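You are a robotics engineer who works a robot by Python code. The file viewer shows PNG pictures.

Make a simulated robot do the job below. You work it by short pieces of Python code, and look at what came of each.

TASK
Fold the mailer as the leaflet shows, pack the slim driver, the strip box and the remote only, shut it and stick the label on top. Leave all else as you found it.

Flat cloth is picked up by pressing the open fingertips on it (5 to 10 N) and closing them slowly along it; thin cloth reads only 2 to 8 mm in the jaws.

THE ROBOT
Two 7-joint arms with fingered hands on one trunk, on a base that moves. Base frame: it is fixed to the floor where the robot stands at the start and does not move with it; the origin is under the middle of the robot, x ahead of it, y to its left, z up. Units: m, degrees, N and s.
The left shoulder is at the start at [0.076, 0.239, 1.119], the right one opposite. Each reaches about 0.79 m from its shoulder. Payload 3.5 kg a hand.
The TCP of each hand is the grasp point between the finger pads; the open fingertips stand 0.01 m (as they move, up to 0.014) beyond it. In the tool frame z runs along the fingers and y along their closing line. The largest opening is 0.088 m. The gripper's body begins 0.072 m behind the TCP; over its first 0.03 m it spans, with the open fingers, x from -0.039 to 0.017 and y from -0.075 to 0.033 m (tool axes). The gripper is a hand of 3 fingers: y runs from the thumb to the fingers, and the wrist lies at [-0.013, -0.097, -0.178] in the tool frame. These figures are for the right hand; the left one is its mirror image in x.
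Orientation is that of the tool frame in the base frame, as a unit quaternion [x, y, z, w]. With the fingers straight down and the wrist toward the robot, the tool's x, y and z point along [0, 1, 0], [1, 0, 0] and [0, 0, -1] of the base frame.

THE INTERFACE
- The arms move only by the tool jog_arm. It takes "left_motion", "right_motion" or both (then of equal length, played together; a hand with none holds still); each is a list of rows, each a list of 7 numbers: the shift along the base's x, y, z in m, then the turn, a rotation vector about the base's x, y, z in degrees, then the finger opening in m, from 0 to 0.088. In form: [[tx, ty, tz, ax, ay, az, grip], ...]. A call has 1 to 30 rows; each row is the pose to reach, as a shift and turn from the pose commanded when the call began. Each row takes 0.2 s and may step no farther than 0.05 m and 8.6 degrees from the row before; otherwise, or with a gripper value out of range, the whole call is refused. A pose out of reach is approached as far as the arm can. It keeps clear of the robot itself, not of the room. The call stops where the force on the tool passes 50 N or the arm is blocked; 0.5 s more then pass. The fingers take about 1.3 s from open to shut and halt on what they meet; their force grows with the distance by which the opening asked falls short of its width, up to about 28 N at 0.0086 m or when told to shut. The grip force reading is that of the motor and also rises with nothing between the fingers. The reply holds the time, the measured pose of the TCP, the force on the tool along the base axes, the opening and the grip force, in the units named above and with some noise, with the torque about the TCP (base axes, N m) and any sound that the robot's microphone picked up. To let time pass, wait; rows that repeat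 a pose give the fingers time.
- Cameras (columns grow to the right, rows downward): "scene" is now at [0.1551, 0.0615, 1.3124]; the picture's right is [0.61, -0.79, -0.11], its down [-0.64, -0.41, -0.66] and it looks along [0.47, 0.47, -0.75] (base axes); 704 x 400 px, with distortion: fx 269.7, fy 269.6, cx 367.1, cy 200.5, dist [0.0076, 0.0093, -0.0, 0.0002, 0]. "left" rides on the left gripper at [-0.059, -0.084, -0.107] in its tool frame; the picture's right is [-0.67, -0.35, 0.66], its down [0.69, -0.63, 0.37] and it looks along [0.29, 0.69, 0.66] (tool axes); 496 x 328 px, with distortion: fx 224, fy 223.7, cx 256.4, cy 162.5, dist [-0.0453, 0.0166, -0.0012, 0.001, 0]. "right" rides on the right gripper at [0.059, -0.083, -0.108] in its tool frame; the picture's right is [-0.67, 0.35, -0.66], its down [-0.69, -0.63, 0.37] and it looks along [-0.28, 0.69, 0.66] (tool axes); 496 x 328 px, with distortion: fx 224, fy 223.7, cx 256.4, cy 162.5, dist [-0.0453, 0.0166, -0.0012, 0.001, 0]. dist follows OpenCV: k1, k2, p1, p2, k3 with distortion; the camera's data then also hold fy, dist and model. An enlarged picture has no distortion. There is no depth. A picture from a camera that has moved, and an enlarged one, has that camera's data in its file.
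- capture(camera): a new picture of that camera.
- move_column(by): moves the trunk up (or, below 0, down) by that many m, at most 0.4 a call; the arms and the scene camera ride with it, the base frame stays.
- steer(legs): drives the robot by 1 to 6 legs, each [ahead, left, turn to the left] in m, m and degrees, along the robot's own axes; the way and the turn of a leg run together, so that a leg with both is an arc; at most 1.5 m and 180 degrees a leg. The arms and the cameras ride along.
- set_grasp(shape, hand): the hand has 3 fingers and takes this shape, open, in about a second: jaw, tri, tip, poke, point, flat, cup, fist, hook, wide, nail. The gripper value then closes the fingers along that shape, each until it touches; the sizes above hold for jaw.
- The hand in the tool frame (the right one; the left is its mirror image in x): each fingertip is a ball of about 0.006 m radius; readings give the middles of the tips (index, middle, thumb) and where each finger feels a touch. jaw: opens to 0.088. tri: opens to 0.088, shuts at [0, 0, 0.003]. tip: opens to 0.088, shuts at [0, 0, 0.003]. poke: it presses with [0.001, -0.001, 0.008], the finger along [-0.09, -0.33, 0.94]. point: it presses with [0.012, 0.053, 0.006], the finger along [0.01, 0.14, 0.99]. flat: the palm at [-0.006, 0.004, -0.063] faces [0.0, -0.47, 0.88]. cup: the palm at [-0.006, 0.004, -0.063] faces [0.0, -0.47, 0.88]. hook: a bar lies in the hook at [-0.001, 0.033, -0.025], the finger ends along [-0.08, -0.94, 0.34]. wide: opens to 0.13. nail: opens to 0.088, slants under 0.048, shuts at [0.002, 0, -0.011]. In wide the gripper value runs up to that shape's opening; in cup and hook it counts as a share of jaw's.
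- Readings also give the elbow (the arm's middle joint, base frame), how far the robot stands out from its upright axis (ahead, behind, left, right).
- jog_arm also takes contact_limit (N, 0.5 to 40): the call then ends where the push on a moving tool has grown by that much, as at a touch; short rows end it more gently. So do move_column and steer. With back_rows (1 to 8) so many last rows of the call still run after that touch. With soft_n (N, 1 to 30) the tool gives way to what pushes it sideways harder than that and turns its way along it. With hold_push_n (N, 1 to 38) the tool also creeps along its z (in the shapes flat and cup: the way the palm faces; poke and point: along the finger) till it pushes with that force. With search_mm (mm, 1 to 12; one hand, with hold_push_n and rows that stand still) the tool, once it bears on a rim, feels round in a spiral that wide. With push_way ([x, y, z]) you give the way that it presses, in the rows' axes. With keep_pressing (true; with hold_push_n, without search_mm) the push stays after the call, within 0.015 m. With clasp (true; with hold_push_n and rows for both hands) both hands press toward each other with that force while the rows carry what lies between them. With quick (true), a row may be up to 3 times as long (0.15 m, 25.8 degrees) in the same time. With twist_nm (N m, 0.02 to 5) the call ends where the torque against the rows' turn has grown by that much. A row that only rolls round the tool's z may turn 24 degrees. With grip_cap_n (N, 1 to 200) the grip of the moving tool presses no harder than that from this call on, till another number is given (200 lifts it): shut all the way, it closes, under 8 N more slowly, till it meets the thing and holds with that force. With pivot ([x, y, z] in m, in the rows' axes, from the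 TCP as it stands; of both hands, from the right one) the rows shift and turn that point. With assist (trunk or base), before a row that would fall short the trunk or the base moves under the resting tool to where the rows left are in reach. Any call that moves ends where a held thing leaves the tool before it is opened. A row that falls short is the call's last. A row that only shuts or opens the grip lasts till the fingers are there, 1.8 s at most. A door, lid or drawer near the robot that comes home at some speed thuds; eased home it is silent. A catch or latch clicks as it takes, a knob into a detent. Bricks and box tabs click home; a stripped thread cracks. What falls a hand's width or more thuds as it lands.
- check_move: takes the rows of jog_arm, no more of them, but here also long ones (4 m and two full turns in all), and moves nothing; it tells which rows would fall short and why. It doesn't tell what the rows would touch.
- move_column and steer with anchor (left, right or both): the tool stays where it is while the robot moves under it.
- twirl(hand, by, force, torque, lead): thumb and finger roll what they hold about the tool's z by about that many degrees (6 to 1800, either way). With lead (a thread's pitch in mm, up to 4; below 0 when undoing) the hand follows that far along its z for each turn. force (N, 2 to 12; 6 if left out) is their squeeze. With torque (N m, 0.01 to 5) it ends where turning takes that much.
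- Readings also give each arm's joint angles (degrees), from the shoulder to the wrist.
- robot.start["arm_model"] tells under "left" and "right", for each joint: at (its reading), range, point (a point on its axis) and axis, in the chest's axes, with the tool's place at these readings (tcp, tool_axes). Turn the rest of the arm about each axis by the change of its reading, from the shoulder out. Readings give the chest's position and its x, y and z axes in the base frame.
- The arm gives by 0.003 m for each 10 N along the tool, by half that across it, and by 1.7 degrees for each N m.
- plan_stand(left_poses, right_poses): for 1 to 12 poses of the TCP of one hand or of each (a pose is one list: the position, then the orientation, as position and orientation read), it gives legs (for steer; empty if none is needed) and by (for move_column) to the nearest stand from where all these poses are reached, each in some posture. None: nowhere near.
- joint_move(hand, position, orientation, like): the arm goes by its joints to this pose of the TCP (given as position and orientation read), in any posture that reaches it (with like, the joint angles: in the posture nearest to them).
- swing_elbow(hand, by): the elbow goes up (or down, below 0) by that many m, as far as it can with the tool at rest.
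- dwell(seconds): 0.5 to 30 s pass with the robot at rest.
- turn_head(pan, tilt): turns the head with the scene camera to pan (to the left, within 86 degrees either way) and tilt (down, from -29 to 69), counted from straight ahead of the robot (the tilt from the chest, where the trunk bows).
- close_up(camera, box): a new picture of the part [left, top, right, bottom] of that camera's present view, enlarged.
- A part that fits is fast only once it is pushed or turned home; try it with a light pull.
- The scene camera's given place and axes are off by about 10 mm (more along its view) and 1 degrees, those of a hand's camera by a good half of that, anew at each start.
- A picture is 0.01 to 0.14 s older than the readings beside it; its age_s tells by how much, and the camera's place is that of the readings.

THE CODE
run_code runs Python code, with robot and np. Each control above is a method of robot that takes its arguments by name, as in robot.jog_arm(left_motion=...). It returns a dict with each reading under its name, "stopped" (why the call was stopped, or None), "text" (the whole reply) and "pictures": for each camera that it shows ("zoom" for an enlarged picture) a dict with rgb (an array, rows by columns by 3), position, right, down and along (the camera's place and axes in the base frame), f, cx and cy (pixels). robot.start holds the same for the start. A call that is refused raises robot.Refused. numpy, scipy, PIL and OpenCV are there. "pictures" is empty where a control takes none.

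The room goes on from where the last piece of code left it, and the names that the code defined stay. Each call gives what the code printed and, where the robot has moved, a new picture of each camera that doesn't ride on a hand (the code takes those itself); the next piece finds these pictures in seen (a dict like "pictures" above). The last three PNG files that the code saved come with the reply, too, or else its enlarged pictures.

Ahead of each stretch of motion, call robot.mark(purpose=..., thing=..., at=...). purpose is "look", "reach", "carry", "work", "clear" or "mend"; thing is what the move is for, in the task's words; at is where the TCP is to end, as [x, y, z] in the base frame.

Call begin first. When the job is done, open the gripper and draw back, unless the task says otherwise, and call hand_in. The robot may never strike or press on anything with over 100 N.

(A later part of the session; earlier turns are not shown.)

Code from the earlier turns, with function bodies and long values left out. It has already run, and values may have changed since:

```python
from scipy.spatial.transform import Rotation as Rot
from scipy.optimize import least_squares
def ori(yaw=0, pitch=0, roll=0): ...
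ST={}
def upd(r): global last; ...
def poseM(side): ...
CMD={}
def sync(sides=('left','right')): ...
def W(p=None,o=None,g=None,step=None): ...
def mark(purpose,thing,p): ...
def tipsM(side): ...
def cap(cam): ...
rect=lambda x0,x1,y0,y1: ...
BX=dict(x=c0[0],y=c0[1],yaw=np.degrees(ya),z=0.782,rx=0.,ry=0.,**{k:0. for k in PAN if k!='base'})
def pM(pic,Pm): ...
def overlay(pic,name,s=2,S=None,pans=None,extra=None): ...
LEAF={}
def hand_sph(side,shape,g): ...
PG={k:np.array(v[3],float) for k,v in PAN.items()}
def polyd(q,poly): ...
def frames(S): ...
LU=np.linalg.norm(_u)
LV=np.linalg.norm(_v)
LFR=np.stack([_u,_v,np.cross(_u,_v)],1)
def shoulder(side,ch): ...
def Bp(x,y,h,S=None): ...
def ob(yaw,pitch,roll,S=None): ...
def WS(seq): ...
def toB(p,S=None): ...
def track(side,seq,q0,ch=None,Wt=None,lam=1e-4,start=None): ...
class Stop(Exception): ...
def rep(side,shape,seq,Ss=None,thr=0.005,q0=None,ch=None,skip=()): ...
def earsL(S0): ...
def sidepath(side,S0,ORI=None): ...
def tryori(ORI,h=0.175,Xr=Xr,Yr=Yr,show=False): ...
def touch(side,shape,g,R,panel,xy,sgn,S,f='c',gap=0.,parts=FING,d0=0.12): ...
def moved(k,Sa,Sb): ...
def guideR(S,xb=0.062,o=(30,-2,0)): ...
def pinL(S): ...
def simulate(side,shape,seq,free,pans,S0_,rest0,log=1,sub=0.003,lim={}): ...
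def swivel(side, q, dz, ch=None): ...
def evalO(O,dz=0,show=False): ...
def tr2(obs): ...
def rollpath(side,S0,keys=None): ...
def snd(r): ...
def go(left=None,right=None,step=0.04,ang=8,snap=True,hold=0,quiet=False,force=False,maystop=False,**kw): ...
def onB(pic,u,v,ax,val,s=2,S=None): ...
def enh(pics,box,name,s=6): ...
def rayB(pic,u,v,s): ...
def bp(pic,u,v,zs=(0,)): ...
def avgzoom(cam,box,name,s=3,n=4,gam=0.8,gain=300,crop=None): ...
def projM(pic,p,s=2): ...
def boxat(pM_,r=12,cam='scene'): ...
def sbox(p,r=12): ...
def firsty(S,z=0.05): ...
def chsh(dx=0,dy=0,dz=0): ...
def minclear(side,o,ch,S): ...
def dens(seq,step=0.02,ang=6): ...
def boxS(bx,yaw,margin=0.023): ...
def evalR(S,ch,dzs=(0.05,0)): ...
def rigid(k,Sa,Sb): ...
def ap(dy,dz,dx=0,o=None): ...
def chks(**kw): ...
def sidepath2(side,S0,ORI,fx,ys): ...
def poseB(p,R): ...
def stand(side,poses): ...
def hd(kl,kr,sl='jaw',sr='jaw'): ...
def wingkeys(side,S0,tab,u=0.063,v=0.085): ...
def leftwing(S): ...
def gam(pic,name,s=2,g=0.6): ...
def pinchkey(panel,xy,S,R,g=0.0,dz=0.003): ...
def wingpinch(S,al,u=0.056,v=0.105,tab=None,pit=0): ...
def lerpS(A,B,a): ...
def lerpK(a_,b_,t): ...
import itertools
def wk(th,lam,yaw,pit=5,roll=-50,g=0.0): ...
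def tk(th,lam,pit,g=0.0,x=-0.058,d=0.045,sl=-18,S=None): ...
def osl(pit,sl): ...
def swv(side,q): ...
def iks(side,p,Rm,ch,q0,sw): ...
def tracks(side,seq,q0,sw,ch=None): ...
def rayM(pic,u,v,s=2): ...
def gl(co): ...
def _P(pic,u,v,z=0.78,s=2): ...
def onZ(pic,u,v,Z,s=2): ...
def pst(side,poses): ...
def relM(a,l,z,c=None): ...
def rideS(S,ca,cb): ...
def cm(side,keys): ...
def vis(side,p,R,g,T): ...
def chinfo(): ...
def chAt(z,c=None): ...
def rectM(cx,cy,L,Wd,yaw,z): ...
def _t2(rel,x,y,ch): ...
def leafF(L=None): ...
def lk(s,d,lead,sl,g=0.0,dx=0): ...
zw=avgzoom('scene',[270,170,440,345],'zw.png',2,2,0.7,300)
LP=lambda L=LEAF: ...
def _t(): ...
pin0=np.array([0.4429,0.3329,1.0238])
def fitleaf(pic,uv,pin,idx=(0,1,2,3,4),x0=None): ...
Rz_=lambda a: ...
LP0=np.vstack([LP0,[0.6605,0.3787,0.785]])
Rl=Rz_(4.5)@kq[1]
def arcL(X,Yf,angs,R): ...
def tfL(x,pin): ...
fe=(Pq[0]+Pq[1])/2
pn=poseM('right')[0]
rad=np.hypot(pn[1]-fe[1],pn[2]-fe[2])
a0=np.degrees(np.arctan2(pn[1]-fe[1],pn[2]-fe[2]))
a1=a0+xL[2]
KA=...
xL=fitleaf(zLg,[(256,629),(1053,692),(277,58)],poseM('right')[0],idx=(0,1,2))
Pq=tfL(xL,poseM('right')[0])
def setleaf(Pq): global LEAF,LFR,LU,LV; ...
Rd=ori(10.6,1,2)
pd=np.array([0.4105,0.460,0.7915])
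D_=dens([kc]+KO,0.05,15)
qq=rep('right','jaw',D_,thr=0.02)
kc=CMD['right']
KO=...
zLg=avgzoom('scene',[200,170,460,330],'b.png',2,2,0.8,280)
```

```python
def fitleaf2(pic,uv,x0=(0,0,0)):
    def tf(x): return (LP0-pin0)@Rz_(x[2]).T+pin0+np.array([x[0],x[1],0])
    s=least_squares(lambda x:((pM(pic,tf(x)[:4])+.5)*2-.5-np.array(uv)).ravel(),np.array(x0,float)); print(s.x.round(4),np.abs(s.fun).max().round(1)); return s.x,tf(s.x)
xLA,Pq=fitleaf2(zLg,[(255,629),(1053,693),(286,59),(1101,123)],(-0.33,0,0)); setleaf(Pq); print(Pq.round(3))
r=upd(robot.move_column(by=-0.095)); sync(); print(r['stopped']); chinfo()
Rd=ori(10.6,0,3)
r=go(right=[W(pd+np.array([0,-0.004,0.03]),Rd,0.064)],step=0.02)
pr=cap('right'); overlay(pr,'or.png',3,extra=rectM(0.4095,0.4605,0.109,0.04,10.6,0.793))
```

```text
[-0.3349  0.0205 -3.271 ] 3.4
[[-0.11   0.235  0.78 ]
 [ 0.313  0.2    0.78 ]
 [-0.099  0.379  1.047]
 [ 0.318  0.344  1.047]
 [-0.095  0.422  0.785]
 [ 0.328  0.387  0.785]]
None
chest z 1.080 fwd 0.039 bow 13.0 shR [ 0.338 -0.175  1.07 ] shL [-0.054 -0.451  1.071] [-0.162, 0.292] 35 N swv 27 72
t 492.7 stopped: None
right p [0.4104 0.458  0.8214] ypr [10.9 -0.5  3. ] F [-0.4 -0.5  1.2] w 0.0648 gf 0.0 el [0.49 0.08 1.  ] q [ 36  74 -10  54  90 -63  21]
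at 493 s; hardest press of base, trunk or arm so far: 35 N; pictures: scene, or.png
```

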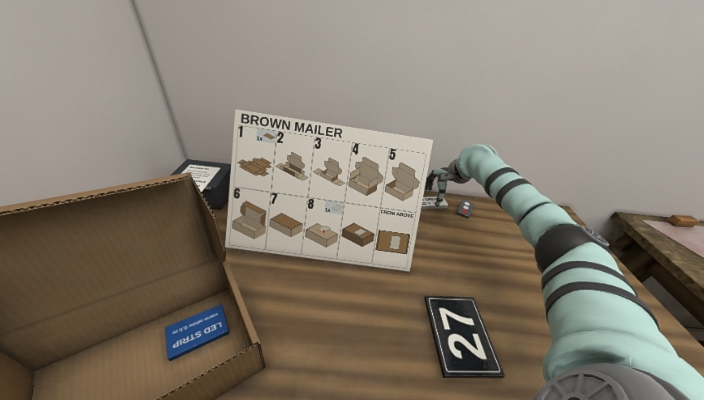

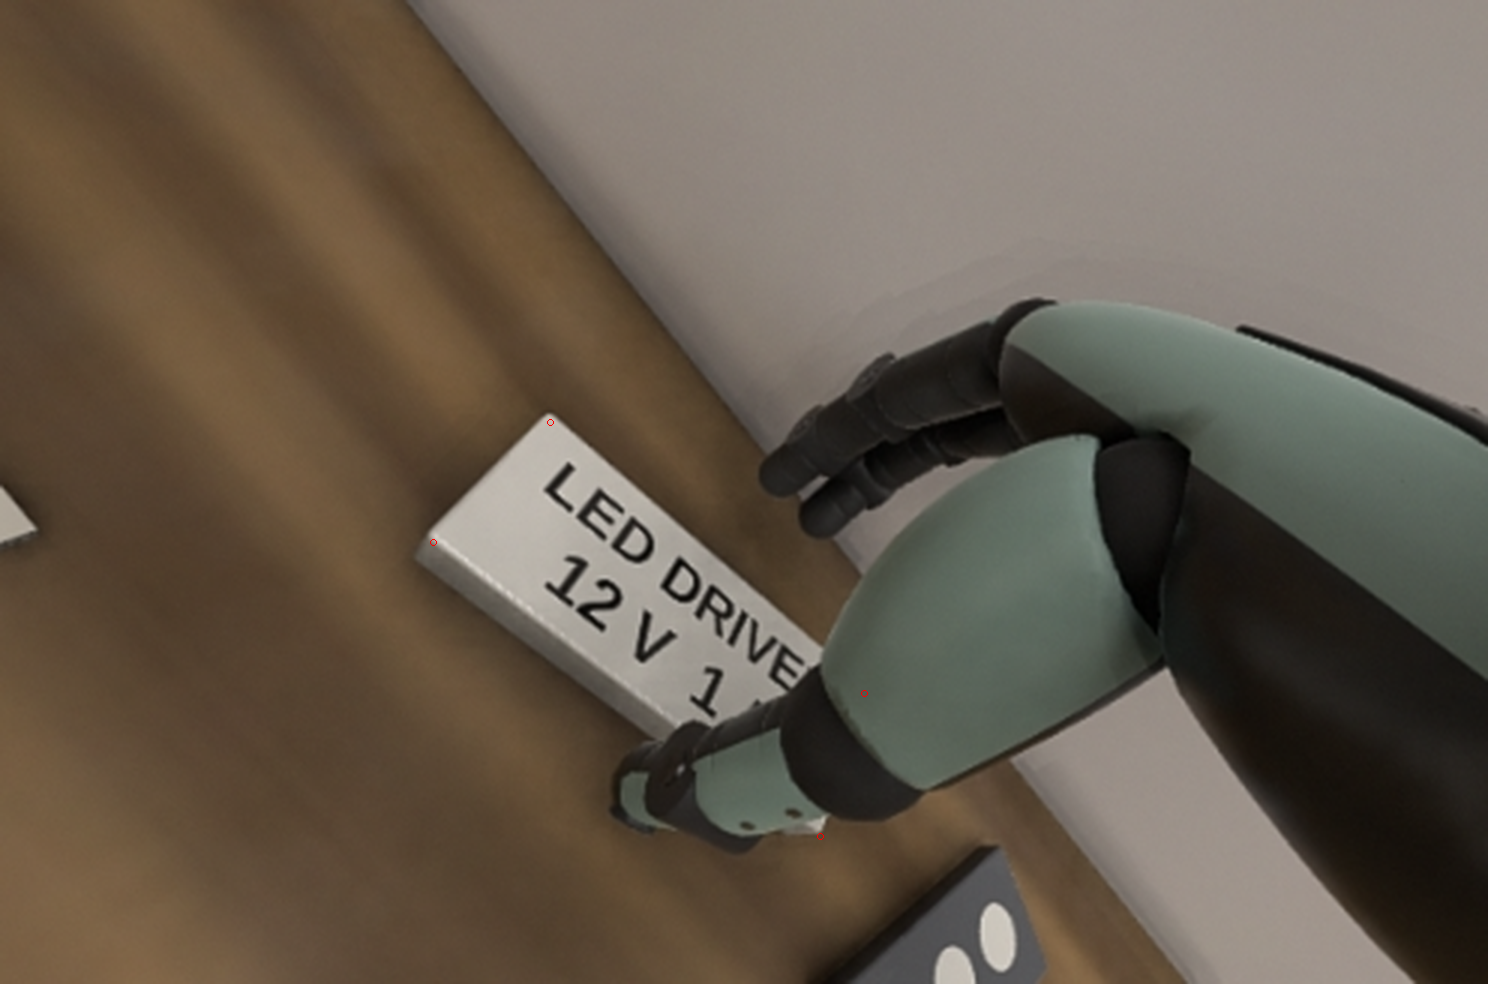

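```python
pd=np.array([0.4095,0.4618,0.7918])
r=go(right=[W(pd,Rd,0.06,0.01)],contact_limit=6,maystop=True,quiet=True)
r=go(right=[W(None,None,0.028)],hold=3,grip_cap_n=16)
kc=CMD['right']; zpick=poseM('right')[0][2]; G=0.028
x_,y_=-0.068,0.008; Rp=ob(90,0,3); yw=BX['yaw']+90
KP=[(kc[0]+np.array([0,-0.003,0.03]),kc[1],G),(np.array([0.42,0.40,0.875]),ori(20,1,3),G),(np.array([0.42,0.25,0.91]),ori(50,1,3),G),(np.array([0.35,0.125,0.92]),ori(82,1,3),G),(np.array([0.18,0.08,0.92]),ori(105,0,3),G),(Bp(0.15,-0.05,0.135),ori(yw-6,0,3),G),(Bp(x_+0.04,-0.025,0.125),Rp,G),(Bp(x_+0.004,y_-0.005,0.08),Rp,G),(Bp(x_,y_,0.035),Rp,G),(Bp(x_,y_,zpick+0.0025-BX['z']),Rp,G)]
def itemclear(k,L,Wd,H,S=None,dz=-0.005):
    pts=np.array([[a*L/2,b*Wd/2,0.004+c*H/2] for a in (-1,-.5,0,.5,1) for b in (-1,0,1) for c in (-1,1)])@k[1].T+k[0]; F=frames(S or BX)
    o={n:polyd((pts-F[n][1])@F[n][0],PG[n]).min() for n in ('fw','bw','lid','tuck','wL','wR','iL','iR','tL','tR','sR')}; o['leaf']=polyd((pts-LEAF['BL'])@LFR,np.array(rect(0,LU,0,LV))).min()
    n=min(o,key=o.get); return n,round(float(o[n]),3)
D_=[(a,b,0.048) for a,b,c in dens([kc]+KP,0.05,15)]
rep('right','jaw',D_,thr=0.015); print([itemclear(k,0.11,0.041,0.013) for k in D_]); print(chks(right=WS(KP)))
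```

```text
t 496.1 stopped: None
right p [0.4069 0.463  0.7913] ypr [10.9 -0.3  2.9] F [-0.2  0.3  0.6] w 0.0357 gf 16.2 el [0.47 0.09 0.99] q [ 38  70 -12  48  88 -60  16]
  > right_touch: [[0.0052, 0.0212, 0.0028], [-0.0086, 0.0213, 0.0034], [0.0, -0.0209, 0.0018]]
0 [0.41  0.462 0.792] g0.048 [ 38  70 -11  49  87 -59  17]  el [0.48 0.09 0.99] itip/table:2.4 mtip/table:1.6 ttip/table:2.0 
1 [0.41  0.459 0.822] g0.048 [ 37  74 -11  53  89 -63  21]  el [0.49 0.08 1.  ]  
2 [0.415 0.429 0.848] g0.048 [ 25  80  -5  65  96 -63  21]  el [0.53 0.06 1.02]  
3 [0.42  0.4   0.875] g0.048 [ 12  86   4  74 103 -62  19]  el [0.55 0.04 1.05]  
4 [0.42  0.363 0.884] g0.048 [ -4  87  18  81 109 -62  13]  el [0.58 0.01 1.06]  
5 [0.42  0.325 0.893] g0.048 [-15  83  32  88 113 -67   8]  el [ 0.59 -0.01  1.05]  
6 [0.42  0.288 0.901] g0.048 [-22  79  41  95 117 -73   3]  el [ 0.61 -0.04  1.04]  
7 [0.42 0.25 0.91] g0.048 [-26  75  48 101 122 -79   0]  el [ 0.62 -0.06  1.03]  
8 [0.397 0.208 0.913] g0.048 [-28  72  51 108 128 -83  -4]  el [ 0.62 -0.07  1.03]  
9 [0.373 0.167 0.917] g0.048 [-30  71  53 115 133 -87  -7]  el [ 0.62 -0.08  1.03]  
10 [0.35  0.125 0.92 ] g0.048 [-31  70  53 122 138 -90 -10]  el [ 0.63 -0.09  1.03]  
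11 [0.308 0.114 0.92 ] g0.048 [-26  75  47 125 136 -86  -9]  el [ 0.62 -0.06  1.04]  
12 [0.265 0.103 0.92 ] g0.048 [-20  83  39 127 135 -80 -10]  el [ 0.6  -0.02  1.06]  
13 [0.222 0.091 0.92 ] g0.048 [-10  92  26 128 135 -70 -13]  el [0.58 0.01 1.09]  
14 [0.18 0.08 0.92] g0.048 [ 24 102 -11 129 137 -60 -18]  el [0.54 0.04 1.13]  
15 [0.143 0.068 0.919] g0.048 [ 42  89 -22 129 130 -70  -5]  el [0.51 0.08 1.08]  
16 [0.106 0.057 0.919] g0.048 [ 52  80 -30 128 126 -76   2]  el [0.47 0.1  1.05]  
17 [0.07  0.045 0.918] g0.048 [ 60  71 -36 125 124 -80   6]  el [0.43 0.12 1.03]  
18 [0.033 0.034 0.917] g0.048 [ 66  64 -40 121 122 -83   8]  el [0.38 0.13 1.02]  
19 [-0.007  0.014  0.915] g0.048 [ 71  56 -45 118 118 -83  12]  el [0.34 0.14 1.02]  
20 [-0.047 -0.006  0.912] g0.048 [ 75  48 -48 113 115 -84  14]  el [0.29 0.13 1.01]  
21 [-0.088 -0.027  0.91 ] g0.048 [ 79  40 -51 106 112 -84  14]  el [0.25 0.12 1.01] wrist/tuck:-2.1 ARM-box:4
22 [-0.128 -0.047  0.907] g0.048 [ 82  32 -53  99 110 -84  13]  el [0.2  0.11 1.01] wrist/tuck:-13.4 ARM-box:-8
23 [-0.151 -0.046  0.885] g0.048 [ 81  28 -54  93 108 -82   9]  el [0.19 0.1  1.  ] wrist/tuck:-26.8 ARM-box:-21
24 [-0.173 -0.044  0.862] g0.048 [ 81  23 -55  86 105 -81   5]  el [0.17 0.08 0.99] wrist/tuck:-23.6 ARM-box:-18
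25 [-0.179 -0.042  0.817] g0.048 [ 76  20 -56  81 101 -78  -1]  el [0.17 0.07 0.96] wrist/lid:14.5 wrist/tuck:13.4 index/eFL:13.1 mid/eBL:10.9 index/eBL:11.0 mid/tL:14.4 index/tL:13.5 mid/iL:7.9 itip/iL:14.2 mtip/iL:14.2 index/iL:7.9 ARM-box:1
26 [-0.179 -0.042  0.794] g0.048 [ 74  19 -56  80  99 -76  -3]  el [0.17 0.07 0.95] mid/base:13.9 itip/base:1.2 mtip/base:0.4 ttip/base:0.8 index/base:14.7 wrist/lid:10.5 index/eFL:13.3 mid/eBL:10.9 index/eBL:11.0 mid/iL:7.9 itip/iL:14.2 mtip/iL:14.2 index/iL:7.9 itip/table:4.4 mtip/table:3.6 ttip/table:4.0 ARM-box:-0
[('leaf', 0.2), ('leaf', 0.184), ('leaf', 0.145), ('leaf', 0.111), ('leaf', 0.082), ('leaf', 0.061), ('leaf', 0.047), ('leaf', 0.065), ('leaf', 0.074), ('leaf', 0.065), ('leaf', 0.079), ('leaf', 0.088), ('leaf', 0.099), ('leaf', 0.111), ('leaf', 0.124), ('sR', 0.108), ('sR', 0.075), ('sR', 0.049), ('wR', 0.032), ('wR', 0.03), ('fw', 0.037), ('fw', 0.034), ('fw', 0.032), ('fw', 0.022), ('bw', 0.03), ('bw', 0.025), ('bw', 0.025)]
every row is in reach
at 496 s; hardest press of base, trunk or arm so far: 35 N; pictures: scene
```

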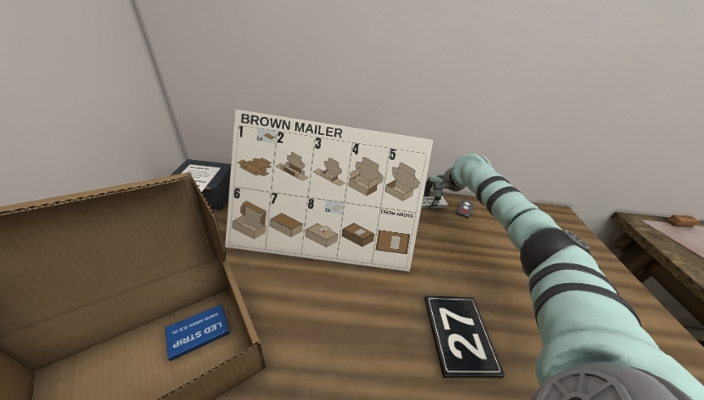

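```python
ITEMS={'strip':(0.0605,0.024,0.082,0.053,-4,0.013)}
def boxd(Pb,it):
    cx,cy,L,Wd,yaw,H=it; c,s=np.cos(np.radians(yaw)),np.sin(np.radians(yaw)); d=Pb-[cx,cy,0.00125+H/2]
    q=np.stack([c*d[:,0]+s*d[:,1],-s*d[:,0]+c*d[:,1],d[:,2]],1); e=np.abs(q)-[L/2,Wd/2,H/2]
    return np.linalg.norm(np.maximum(e,0),axis=1)+np.minimum(e.max(1),0)
def placeclear(x,y,rel,pit,roll,g,L,Wd,items,hs=(0.012,0.05,0.09)):
    R=ob(rel,pit,roll); m={}
    Pn,Rn,Nn=hand_sph('right','jaw',g); F=frames(BX); R0,t0=F['base']
    for h in hs:
        p=Bp(x,y,h); Pw=Pn@R.T+p
        for n in ('fw','bw','lid','tuck','wL','wR','iL','iR','tL','tR'):
            m[n]=min(m.get(n,9),(polyd((Pw-F[n][1])@F[n][0],PG[n])-Rn-0.0015).min())
    Pb=(Pn@R.T+Bp(x,y,hs[0])-t0)@R0
    c,s=np.cos(np.radians(rel)),np.sin(np.radians(rel)); C=np.array([[x+c*a*L/2-s*b*Wd/2,y+s*a*L/2+c*b*Wd/2,0.005] for a in (-1,-.5,0,.5,1) for b in (-1,0,1)])
    for n,it in items.items(): m['h-'+n]=(boxd(Pb,it)-Rn).min(); m['i-'+n]=boxd(C,it).min()
    m['front']=C[:,1].min()+0.066; m['left']=C[:,0].min()+0.113; m['right']=0.118-C[:,0].max(); m['back']=0.086-C[:,1].max()
    k=min(m,key=m.get); return round(float(m[k]),4),k
def _t():
    for x,y,rel in ((-0.048,0.03,0),(-0.048,0.035,0),(-0.05,0.035,5),(-0.07,-0.002,75)):
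        print('driver',x,y,rel,placeclear(x,y,rel,1,3,0.048,0.109,0.04,ITEMS))
    it=dict(ITEMS); it['drv']=(-0.048,0.034,0.109,0.04,0,0.013); res=[]
    for x,y,rel,pit in itertools.product((-0.065,-0.045,-0.025),(-0.036,-0.03,-0.024),(0,15,30,45),(-12,-6,0)):
        res.append((*placeclear(x,y,rel,pit,-8,0.042,0.079,0.034,it),x,y,rel,pit))
    res.sort(reverse=True); print(*res[:8],sep='\n')
_t()
```

```text
driver -0.048 0.03 0 (0.0073, 'bw')
driver -0.048 0.035 0 (0.0023, 'bw')
driver -0.05 0.035 5 (0.0013, 'bw')
driver -0.07 -0.002 75 (-0.005, 'tuck')
(0.0066, 'fw', -0.025, -0.036, 0, -6)
(0.0066, 'fw', -0.045, -0.036, 0, -6)
(0.0066, 'fw', -0.065, -0.036, 0, -6)
(0.006, 'h-drv', -0.025, -0.03, 15, 0)
(0.006, 'h-drv', -0.045, -0.03, 15, 0)
(0.0054, 'left', -0.065, -0.03, 15, 0)
(0.0054, 'h-drv', -0.025, -0.03, 0, 0)
(0.0054, 'h-drv', -0.045, -0.03, 0, 0)
at 496 s; hardest press of base, trunk or arm so far: 35 N; pictures: none, as the robot has not moved
```

```python
x_,y_=-0.048,0.029; Rp=ob(0,1,3); yw=BX['yaw']; ch2=chAt(1.21)
def tail(x_,y_,Rp,G,hp): return [(Bp(0.16,-0.06,0.155),ori(yw-3,1,3),G),(Bp(x_+0.05,-0.03,0.135),Rp,G),(Bp(x_+0.005,y_-0.016,0.092),Rp,G),(Bp(x_,y_,0.04),Rp,G),(Bp(x_,y_,hp),Rp,G)]
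hp=zpick+0.0025-BX['z']
k1=(np.array([0.415,0.41,0.85]),ori(12,1,3),G); k2=(k1[0]+np.array([0,0,0.13]),k1[1],G)
q1=track('right',dens([kc,k1],0.03,8),ST['right_joint angles'])[-1][0]; q2=iks('right',k2[0],k2[1],ch2,q1,swv('right',q1))[0]; print(q1.round(),q2.round())
for nm,mid in (('front',[(np.array([0.405,0.28,0.98]),ori(20,1,3),G),(np.array([0.33,0.19,0.975]),ori(28,1,3),G),(np.array([0.18,0.11,0.96]),ori(32,1,3),G)]),('over',[(np.array([0.40,0.39,1.07]),ori(15,1,3),G),(np.array([0.30,0.30,1.085]),ori(22,1,3),G),(np.array([0.16,0.16,1.02]),ori(30,1,3),G)])):
    D_=[(a,b,0.048) for a,b,c in dens([k2]+mid+tail(x_,y_,Rp,G,hp),0.06,15)]
    print(nm); rep('right','jaw',D_,thr=0.015,q0=q2,ch=ch2); print(min((itemclear(k,0.11,0.041,0.013) for k in D_),key=lambda a:a[1]))
```

```text
[ 16.  84.  -3.  74.  93. -59.  31.] [ 30.  77. -19.  61.  91. -62.  27.]
front
0 [0.415 0.41  0.98 ] g0.048 [ 30  77 -19  61  91 -62  27]  el [0.53 0.04 1.16]  
1 [0.412 0.367 0.98 ] g0.048 [ 17  84 -15  77  92 -57  33]  el [0.57 0.01 1.18]  
2 [0.408 0.323 0.98 ] g0.048 [  2  92 -10  89  93 -49  37]  el [ 0.59 -0.01  1.21]  
3 [0.405 0.28  0.98 ] g0.048 [-22 102   4  99  91 -36  41]  el [ 0.6  -0.03  1.26]  
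4 [0.368 0.235 0.978] g0.048 [-32  99  15 110  80 -40  52]  el [ 0.61 -0.04  1.26]  
5 [0.33  0.19  0.975] g0.048 [-32  98  16 121  72 -44  63]  el [ 0.61 -0.05  1.25]  
6 [0.28  0.163 0.97 ] g0.048 [ -4  98 -10 128  65 -52  77]  el [ 0.6  -0.02  1.24]  
7 [0.23  0.137 0.965] g0.048 [ 12  85 -21 133  65 -71  84]  el [0.58 0.   1.18]  
8 [0.18 0.11 0.96] g0.048 [ 23  74 -29 135  65 -87  92]  el [0.54 0.02 1.13]  
9 [0.136 0.084 0.952] g0.048 [  31   63  -37  135   64 -100  100]  el [0.49 0.04 1.09]  
10 [0.091 0.058 0.945] g0.048 [  37   53  -44  133   63 -111  108]  el [0.44 0.05 1.06]  
11 [0.047 0.031 0.937] g0.048 [  41   43  -49  129   63 -119  115]  el [0.38 0.04 1.04]  
12 [-0.002  0.01   0.931] g0.048 [  46   33  -53  122   61 -122  117]  el [0.33 0.04 1.03]  
13 [-0.051 -0.012  0.924] g0.048 [  50   24  -56  113   58 -121  118]  el [0.28 0.02 1.03]  
14 [-0.1   -0.034  0.917] g0.048 [  54   16  -59  103   56 -118  117]  el [0.23 0.01 1.03]  
15 [-0.131 -0.029  0.896] g0.048 [  57   13  -61   92   51 -109  113]  el [ 0.21 -0.    1.04]  
16 [-0.162 -0.024  0.874] g0.048 [ 59   9 -63  81  47 -99 109]  el [ 0.19 -0.01  1.05]  
17 [-0.175 -0.014  0.822] g0.048 [ 59   5 -68  68  41 -85 105]  el [ 0.18 -0.03  1.04] mid/bw:8.3 itip/bw:14.2 mtip/bw:14.2 index/bw:8.3 mid/lid:12.8 index/lid:12.2 
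18 [-0.175 -0.014  0.794] g0.048 [ 58   4 -70  63  38 -80 104]  el [ 0.18 -0.04  1.04] mid/base:14.6 itip/base:1.7 mtip/base:0.9 ttip/base:0.3 mid/bw:8.3 itip/bw:14.2 mtip/bw:14.2 index/bw:8.3 itip/table:4.9 mtip/table:4.1 ttip/table:3.5 
('iL', 0.024)
over
0 [0.415 0.41  0.98 ] g0.048 [ 30  77 -19  61  91 -62  27]  el [0.53 0.04 1.16]  
1 [0.408 0.4   1.025] g0.048 [ 31  81 -18  67  95 -67  31]  el [0.54 0.04 1.18]  
2 [0.4  0.39 1.07] g0.048 [ 32  86 -17  70  99 -72  33]  el [0.55 0.03 1.2 ]  
3 [0.367 0.36  1.075] g0.048 [ 28  89 -16  82  99 -71  41]  el [0.56 0.02 1.22]  
4 [0.333 0.33  1.08 ] g0.048 [ 27  91 -16  91  98 -71  48]  el [0.56 0.02 1.23]  
5 [0.3   0.3   1.085] g0.048 [ 28  93 -17  99  97 -72  55]  el [0.56 0.02 1.23]  
6 [0.265 0.265 1.069] g0.048 [ 28  91 -19 108  92 -73  64]  el [0.56 0.02 1.22]  
7 [0.23  0.23  1.052] g0.048 [ 31  88 -22 115  87 -77  72]  el [0.55 0.03 1.21]  
8 [0.195 0.195 1.036] g0.048 [ 34  83 -26 122  82 -83  81]  el [0.54 0.04 1.19]  
9 [0.16 0.16 1.02] g0.048 [ 38  76 -31 126  78 -90  89]  el [0.51 0.05 1.17]  
10 [0.132 0.128 0.999] g0.048 [ 41  69 -37 129  74 -96  98]  el [0.49 0.06 1.14]  
11 [0.103 0.096 0.979] g0.048 [  43   62  -43  131   70 -104  105]  el [0.45 0.07 1.11]  
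12 [0.075 0.063 0.958] g0.048 [  44   54  -48  131   67 -110  112]  el [0.42 0.06 1.09]  
13 [0.047 0.031 0.937] g0.048 [  45   46  -54  129   63 -116  118]  el [0.38 0.06 1.06]  
14 [-0.002  0.01   0.931] g0.048 [  49   36  -57  122   62 -119  120]  el [0.33 0.05 1.05]  
15 [-0.051 -0.012  0.924] g0.048 [  53   27  -60  113   60 -119  121]  el [0.28 0.04 1.04]  
16 [-0.1   -0.034  0.917] g0.048 [  57   18  -62  103   58 -116  119]  el [0.23 0.02 1.05]  
17 [-0.131 -0.029  0.896] g0.048 [  59   14  -64   93   53 -107  115]  el [0.21 0.01 1.05]  
18 [-0.162 -0.024  0.874] g0.048 [ 61  10 -66  81  49 -98 111]  el [ 0.19 -0.01  1.06]  
19 [-0.175 -0.014  0.822] g0.048 [ 61   6 -70  68  43 -85 107]  el [ 0.18 -0.02  1.05] mid/bw:8.3 itip/bw:14.2 mtip/bw:14.2 index/bw:8.3 mid/lid:12.8 index/lid:12.2 
20 [-0.175 -0.014  0.794] g0.048 [ 60   4 -73  63  40 -79 106]  el [ 0.17 -0.03  1.04] mid/base:14.6 itip/base:1.7 mtip/base:0.9 ttip/base:0.3 mid/bw:8.3 itip/bw:14.2 mtip/bw:14.2 index/bw:8.3 itip/table:4.9 mtip/table:4.1 ttip/table:3.5 
('leaf', 0.02)
at 496 s; hardest press of base, trunk or arm so far: 35 N; pictures: none, as the robot has not moved
```

```python
mark('carry','slim driver',Bp(x_,y_,hp))
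r=go(right=[W(kc[0]+np.array([0,-0.003,0.02]),kc[1],G,0.012),W(*k1)],step=0.025)
r=upd(robot.move_column(by=0.125)); sync(); print(r['stopped']); chinfo()
r=upd(robot.turn_head(pan=-8,tilt=36))
KP=[(np.array([0.405,0.385,1.07]),ori(15,1,3),G),(np.array([0.305,0.285,1.092]),ori(22,1,3),G),(np.array([0.16,0.15,1.02]),ori(30,1,3),G)]+tail(x_,y_,Rp,G,hp)
r=go(right=WS(KP[:-2])+[W(*KP[-2],0.025)],step=0.038,ang=7)
pr=cap('right'); overlay(pr,'or.png',2)
```

```text
t 497.6 stopped: None
right p [0.4145 0.4113 0.8489] ypr [12.   0.5  2.8] F [ 0.   0.5 -0.2] w 0.0361 gf 16.2 el [0.55 0.04 1.04] q [ 16  84  -2  74  93 -60  31]
  > right_touch: [[0.0052, 0.0207, 0.0028], [-0.009, 0.0221, 0.0032], [0.0004, -0.0215, 0.0021]]
None
chest z 1.210 fwd -0.004 bow 4.5 shR [ 0.363 -0.208  1.207] shL [-0.029 -0.485  1.208] [-0.287, 0.167] 35 N swv 26 70
t 507.6 stopped: None
right p [-0.1749 -0.0147  0.8233] ypr [34.7  0.7  2.8] F [ 0.9  0.1 -0.9] w 0.0352 gf 16.1 el [ 0.18 -0.02  1.05] q [ 60   6 -69  71  43 -87 107]
  > right_touch: [[0.0052, 0.0211, 0.0027], [-0.0104, 0.0209, 0.003], [0.0003, -0.0211, 0.002]]
at 508 s; hardest press of base, trunk or arm so far: 35 N; pictures: scene, or.png
```

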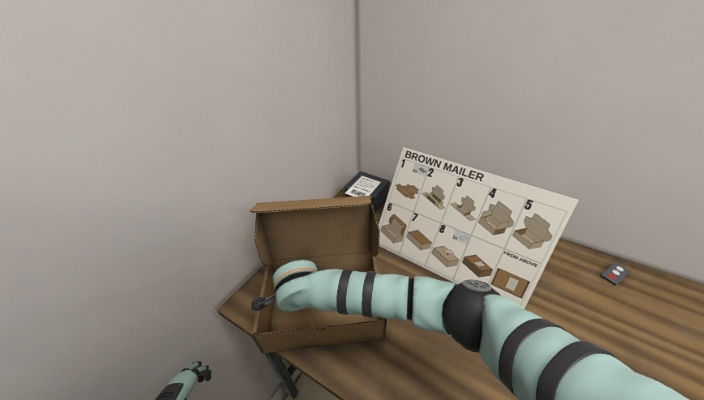

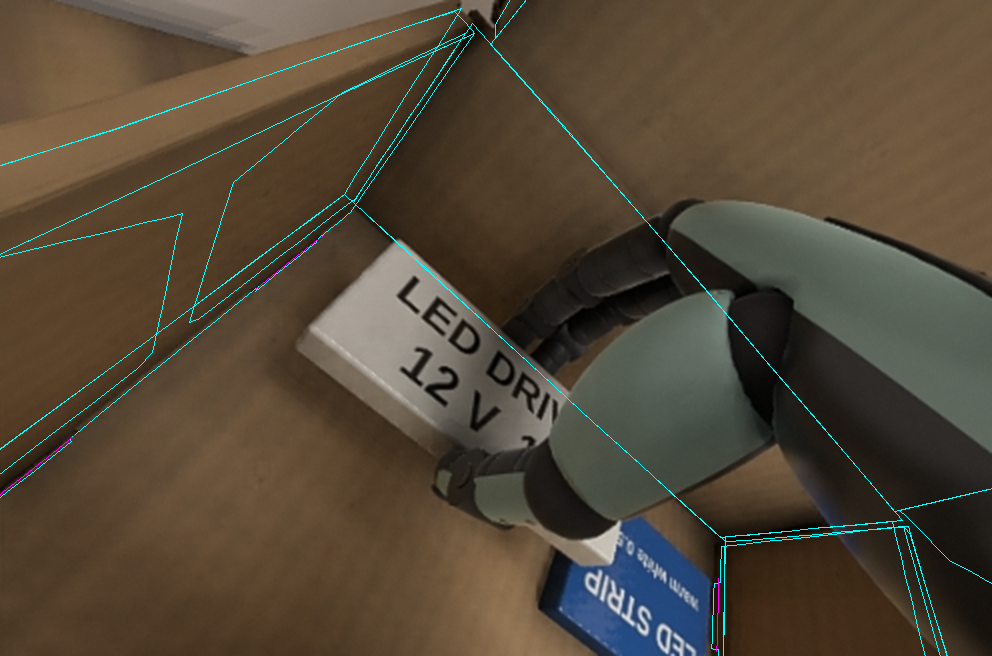

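```python
zt=poseM('right')[0][2]+0.0017
dFL,dBL=toB(onZ(pr,310,328,zt)),toB(onZ(pr,399,239,zt)); sFL=toB(onZ(pr,552,592,0.7965)); print(dFL,dBL,toB(onZ(pr,610,566,zt-0.013)),'strip',sFL,toB(onZ(pr,539,607,0.7835)))
gap=sFL[0]-(max(dFL[0],dBL[0])+0.11); print('gap',gap); assert gap>0.005
r=go(right=[W(Bp(x_,y_,hp-0.002),Rp,G,0.007)],contact_limit=3,maystop=True)
```

```text
[-0.1045  0.0077  0.0428] [-0.1046  0.0487  0.0428] [0.018  0.0147 0.0298] strip [0.0097 0.0022 0.0143] [0.0167 0.0001 0.0013]
gap 0.004170720725453481
Traceback (most recent call last):
  File "code342", line 3, in <module>
    gap=sFL[0]-(max(dFL[0],dBL[0])+0.11); print('gap',gap); assert gap>0.005
                                                                   ^^^^^^^^^
AssertionError
at 508 s; hardest press of base, trunk or arm so far: 35 N; pictures: none, as the robot has not moved
```

```python
print([toB(onZ(zw,u,v,0.7965)).round(4) for u,v in [(733,463),(884,471),(884,563),(724,554)]])
print([toB(onZ(zw,u,v,0.7835)).round(4) for u,v in [(484,423),(913,432)]])
zz=avgzoom('right',[240,230,380,328],'a.png',2,3,0.6,300)
```

```text
[array([0.0208, 0.0519, 0.0143]), array([0.1044, 0.0486, 0.0143]), array([ 0.1015, -0.0063,  0.0143]), array([ 0.0182, -0.003 ,  0.0143])]
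[array([-0.1261,  0.0842,  0.0013]), array([0.124 , 0.0833, 0.0013])]
at 508 s; hardest press of base, trunk or arm so far: 35 N; pictures: a.png
```

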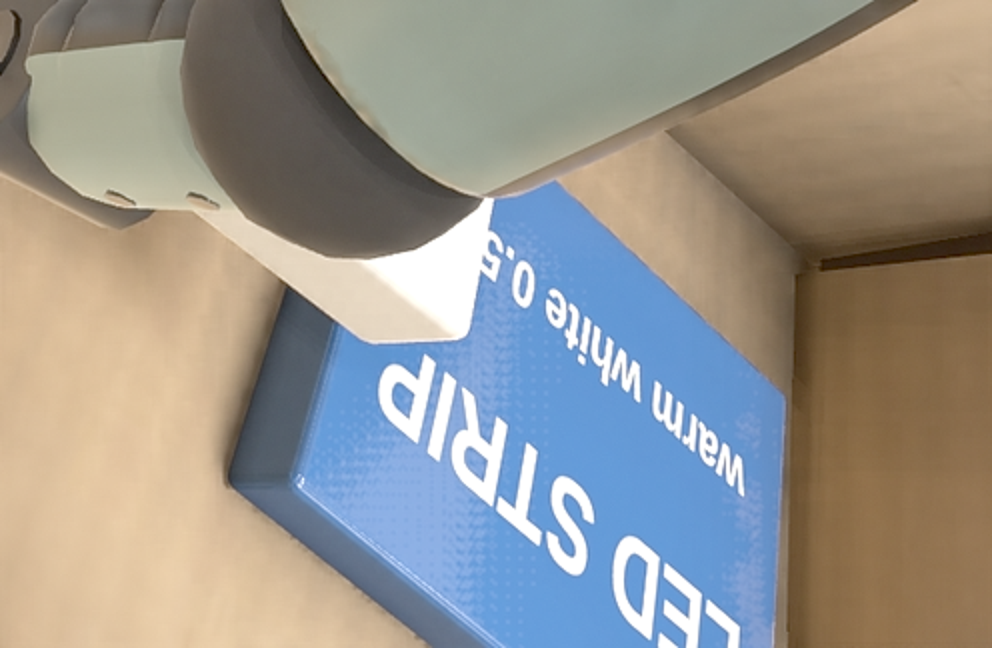

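```python
print(toB(onZ(zz,466,338,zt)).round(4),toB(onZ(zz,294,485,0.7965)).round(4))
r=go(right=[W(Bp(x_,y_,hp-0.002),Rp,G,0.007)],contact_limit=3,maystop=True)
ITEMS['drv']=(-0.0495,0.028,0.11,0.041,0,0.013)
def _t():
    for z in (1.08,1.04):
        ch=chAt(z)
        for yaw,pit,roll in ((60.6,0,0),(60.6,0,-12),(60.6,0,-20),(45,0,-10),(-29.4,0,0)):
            k=(np.array([0.5253,0.4515,0.7905]),ori(yaw,pit,roll),0.055)
            o=iks('right',k[0],k[1],ch,np.array([38,70,-12,48,88,-60,16.]),70); print(z,yaw,roll,o[0].round(),round(o[2],4),np.linalg.norm(o[3]-shoulder('right',ch)).round(3))
_t()
```

```text
[0.0054 0.0084 0.0428] [ 0.0144 -0.0013  0.0143]
t 509.7 stopped: stopped in row 5 (right hand): the force on the tool changed by as much as was asked; the commanded pose now lies on the row's line, as far along as the tool got
right p [-0.1765 -0.0154  0.7936] ypr [34.7  0.6  2.8] F [ 0.1 -1.2  1. ] w 0.0353 gf 16.2 el [ 0.18 -0.03  1.04] q [ 59   4 -71  65  39 -81 106]
  > right_touch: [[0.0051, 0.0207, 0.0029], [-0.01, 0.0212, 0.0029], [0.0002, -0.021, 0.0024]]
1.08 60.6 0 [ 47.  73. -11.  13. 126. -82. -64.] 0.0329 0.595
1.08 60.6 -12 [ 46.  72. -10.  13. 124. -76. -73.] 0.0149 0.595
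1.08 60.6 -20 [  62.   69. -197.    8.  305.  -75.  -91.] 0.003 0.595
1.08 45 -10 [  63.   69. -197.    8.  299.  -72.  -72.] 0.0054 0.595
1.08 -29.4 0 [ 33.  75. -14.  48.  68. -66.  64.] 0.0 0.566
1.04 60.6 0 [  68.   74. -202.    8.  309.  -92.  -70.] 0.0261 0.596
1.04 60.6 -12 [  68.   74. -202.    8.  308.  -86.  -80.] 0.0079 0.596
1.04 60.6 -20 [ 36.  81. -14.  29. 135. -70. -71.] 0.0 0.588
1.04 45 -10 [ 44.  80. -20.  23. 131. -72. -52.] 0.0 0.593
1.04 -29.4 0 [ 28.  81.  -7.  56.  73. -72.  68.] 0.0 0.551
at 510 s; hardest press of base, trunk or arm so far: 35 N; pictures: scene
```

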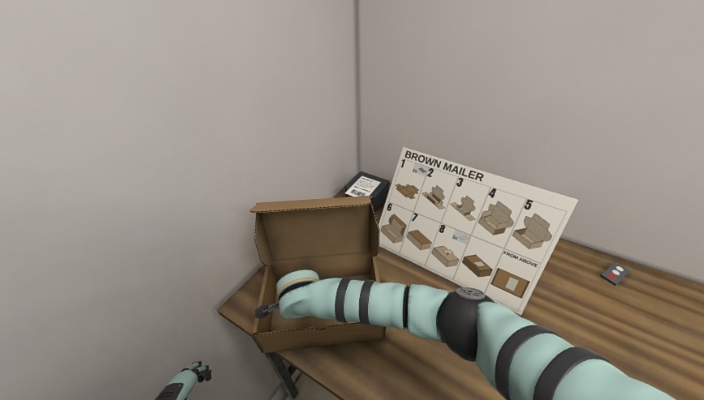

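```python
def _t():
    res=[]
    for x,y,rel,roll in itertools.product((-0.04,-0.02,0.0,0.02),(-0.038,-0.032),(80,90),(0,6)):
        res.append((*placeclear(x,y,rel,0,roll,0.088,0.034,0.079,ITEMS),x,y,rel,roll))
    res.sort(reverse=True); print(*res[:6],sep='\n')
    T=np.array([onZ(zLg,u,v,0.789) for u,v in [(1273,393),(1323,407),(1347,342),(1298,329)]]); print(T[:,:2].round(4),np.linalg.norm(T[3]-T[0]),np.linalg.norm(T[2]-T[1]),np.linalg.norm(T[1]-T[0]))
_t()
kc=CMD['right']; prm=np.array([0.5253,0.4515,0.7903]); Rr_=ori(-29.4,0,0)
KO=[(Bp(x_,y_-0.002,0.045),Rp,0.05),(Bp(x_+0.005,y_-0.018,0.095),Rp,0.052),(Bp(x_+0.06,-0.032,0.135),Rp,0.058),(Bp(0.16,-0.06,0.155),ori(yw-5,1,3),0.064),(np.array([0.16,0.15,1.02]),ori(20,1,2),0.072),(np.array([0.33,0.28,1.07]),ori(2,1,0),0.08),(np.array([0.47,0.37,1.04]),ori(-20,0,0),0.088),(np.array([0.515,0.43,0.985]),Rr_,0.088)]
D_=dens([kc]+KO,0.06,15); rep('right','jaw',D_[1:],thr=0.015); print(chks(right=WS(KO)))
```

```text
(0.011, 'front', -0.02, -0.038, 90, 0)
(0.011, 'front', -0.04, -0.038, 90, 0)
(0.0104, 'front', -0.02, -0.032, 80, 0)
(0.0104, 'front', -0.04, -0.032, 80, 0)
(0.0077, 'wR', 0.0, -0.032, 80, 0)
(0.0056, 'tuck', -0.02, -0.032, 90, 0)
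[[0.4919 0.4263]
 [0.5226 0.4139]
 [0.5612 0.481 ]
 [0.5292 0.4937]] 0.07710229656038439 0.07736233267300997 0.0331171497437265
0 [-0.174 -0.015  0.827] g0.050 [ 60   6 -69  71  42 -87 107]  el [ 0.18 -0.02  1.04] mid/bw:9.8 index/bw:9.8 mid/lid:12.6 index/lid:12.1 
1 [-0.161 -0.026  0.877] g0.052 [  60   10  -64   83   48 -100  110]  el [ 0.19 -0.01  1.05]  
2 [-0.126 -0.028  0.897] g0.055 [  57   15  -62   95   52 -109  114]  el [0.22 0.01 1.04]  
3 [-0.091 -0.03   0.917] g0.058 [  54   19  -60  105   57 -118  118]  el [0.24 0.02 1.04]  
4 [-0.045 -0.009  0.924] g0.060 [  51   27  -57  115   60 -121  120]  el [0.28 0.03 1.03]  
5 [0.001 0.011 0.931] g0.062 [  47   35  -54  123   62 -122  120]  el [0.33 0.04 1.04]  
6 [0.047 0.031 0.937] g0.064 [  43   43  -51  129   64 -120  119]  el [0.38 0.05 1.05]  
7 [0.075 0.061 0.958] g0.066 [  42   50  -46  131   68 -119  118]  el [0.41 0.06 1.07]  
8 [0.103 0.091 0.979] g0.068 [  41   57  -40  132   73 -116  115]  el [0.44 0.06 1.09]  
9 [0.132 0.12  0.999] g0.070 [  40   64  -34  132   76 -112  111]  el [0.47 0.06 1.12]  
10 [0.16 0.15 1.02] g0.072 [  38   70  -29  130   80 -108  106]  el [0.49 0.06 1.14]  
11 [0.202 0.182 1.032] g0.074 [  32   78  -22  127   82 -102  101]  el [0.53 0.04 1.16]  
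12 [0.245 0.215 1.045] g0.076 [ 27  84 -16 122  84 -96  96]  el [0.55 0.03 1.19]  
13 [0.288 0.248 1.058] g0.078 [ 21  89 -11 116  85 -91  91]  el [0.57 0.01 1.21]  
14 [0.33 0.28 1.07] g0.080 [ 17  92  -7 108  87 -88  86]  el [0.57 0.01 1.22]  
15 [0.377 0.31  1.06 ] g0.083 [ 13  92  -5 100  86 -85  84]  el [0.58 0.   1.22]  
16 [0.423 0.34  1.05 ] g0.085 [ 14  90  -6  91  84 -84  82]  el [0.58 0.   1.21]  
17 [0.47 0.37 1.04] g0.088 [ 19  87  -9  79  82 -84  78]  el [0.57 0.01 1.2 ]  
18 [0.492 0.4   1.012] g0.088 [ 27  80 -13  66  75 -82  74]  el [0.54 0.03 1.17]  
19 [0.515 0.43  0.985] g0.088 [ 37  73 -17  49  68 -77  67]  el [0.51 0.05 1.16]  
every row is in reach
at 510 s; hardest press of base, trunk or arm so far: 35 N; pictures: scene
```

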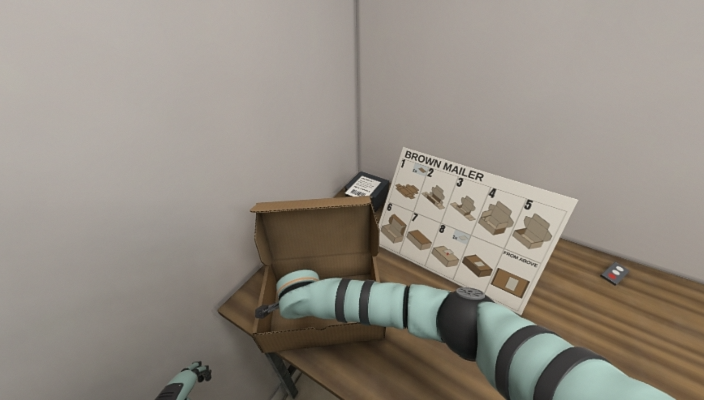

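```python
mark('clear','slim driver',KO[1][0])
r=go(right=[W(kc[0]+np.array([0,0,0.001]),kc[1],0.05)],hold=1,quiet=True,grip_cap_n=200)
r=go(right=WS(KO[:2]),step=0.025,ang=7,quiet=True)
mark('reach','remote',prm)
r=go(right=WS(KO[2:]),step=0.042,ang=7)
zw=avgzoom('scene',[235,185,405,360],'zw.png',2,2,0.7,300)
r=upd(robot.move_column(by=-0.135)); sync(); print(r['stopped']); chinfo()
r=go(right=[W(prm+np.array([-0.001,-0.002,0.024]),Rr_,0.088)],step=0.015)
pr=cap('right'); overlay(pr,'or.png',3,extra=rectM(0.5253,0.4515,0.078,0.034,60.6,0.789))
```

```text
t 518.8 stopped: None
right p [0.5183 0.4305 0.9851] ypr [-29.5   0.2   0.1] F [-0.2  0.4 -0.3] w 0.0869 gf 0.1 el [0.51 0.05 1.16] q [ 35  74 -16  50  68 -78  68]
  resync right [0.0033 0.0005 0.0001]
None
chest z 1.069 fwd 0.045 bow 13.9 shR [ 0.335 -0.17   1.059] shL [-0.057 -0.447  1.06 ] [-0.152, 0.303] 35 N swv 26 62
t 522.3 stopped: None
right p [0.5247 0.4494 0.8118] ypr [-29.4  -0.4  -0.3] F [-0.3 -0.9 -0.7] w 0.0869 gf 0.1 el [0.5  0.07 0.99] q [ 29  74   2  54  65 -77  64]
at 522 s; hardest press of base, trunk or arm so far: 35 N; pictures: scene, zw.png, or.png
```

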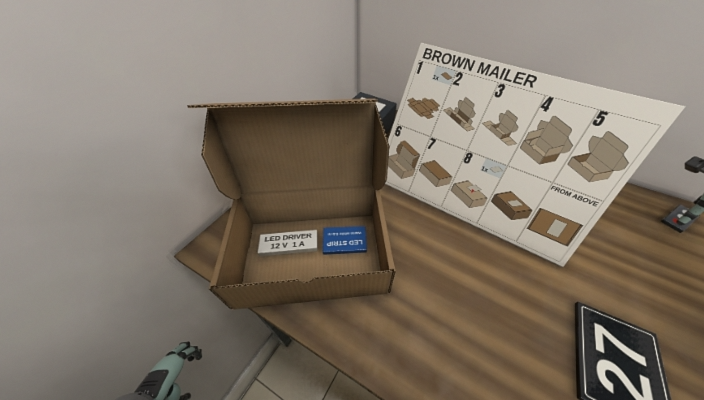

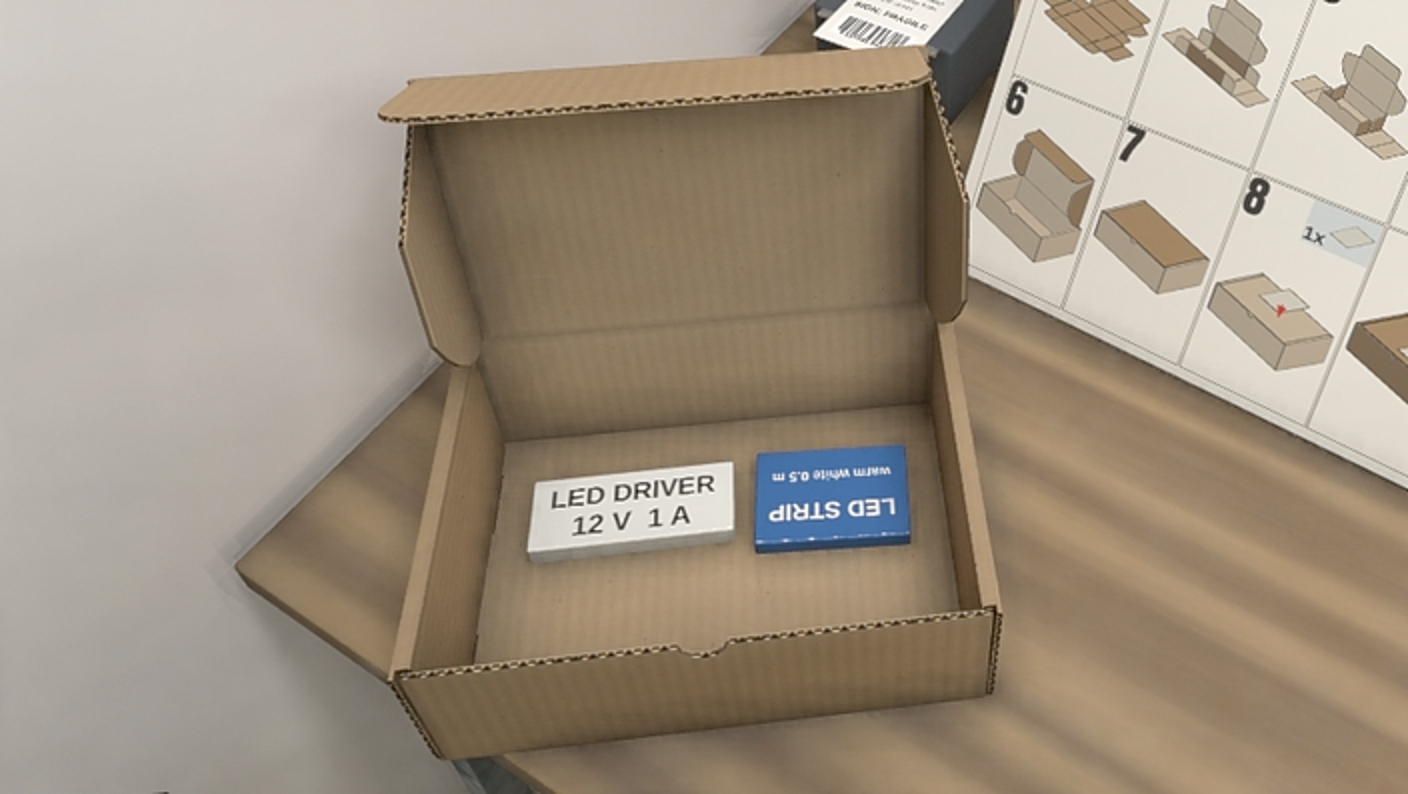

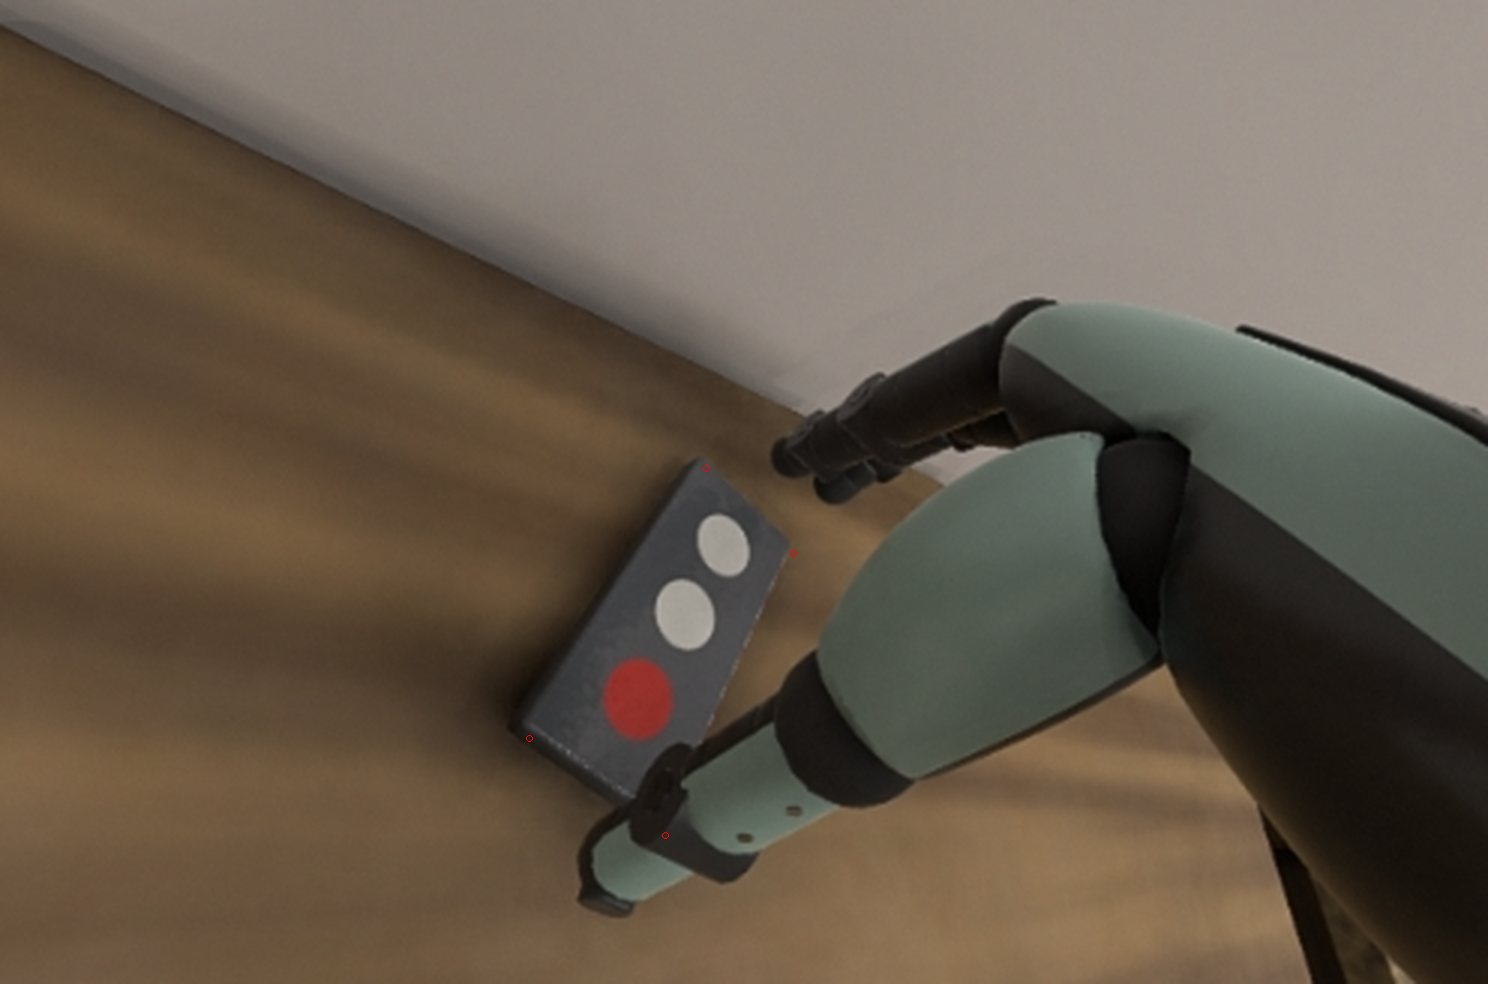

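```python
def _t():
    T=np.array([onZ(pr,u,v,0.789,3) for u,v in [(701,456),(797,546),(525,724)]]); b=[onZ(pr,u,v,0.789,3) for u,v in [(724,545),(685,613),(638,699)]]
    print(T.round(4),np.round(b,4),'len',np.linalg.norm(T[0]-T[2]),'mid',((T[1]+T[2])/2).round(4),'bot',onZ(pr,509,727,0.78,3).round(4))
    print(np.degrees(np.arctan2(*(b[0]-b[2])[[1,0]])))
    print('tips px',(pM(pr,tipsM('right'))+.5)*3-.5, ST['right_fingertips'])
_t()
```

```text
[[0.528  0.4968 0.789 ]
 [0.5608 0.4797 0.789 ]
 [0.4902 0.4283 0.789 ]] [[0.5355 0.474  0.789 ]
 [0.5244 0.4548 0.789 ]
 [0.5133 0.4348 0.789 ]] len 0.07819027308500125 mid [0.5255 0.454  0.789 ] bot [0.4907 0.4288 0.78  ]
60.53391660104263
tips px [[796.3677 457.3836]
 [837.5106 489.7961]
 [627.4509 868.52  ]] [[0.0056, 0.0467, 0.0026], [-0.0092, 0.0498, 0.0028], [-0.0001, -0.0505, 0.0011]]
at 522 s; hardest press of base, trunk or arm so far: 35 N; pictures: none, as the robot has not moved
```

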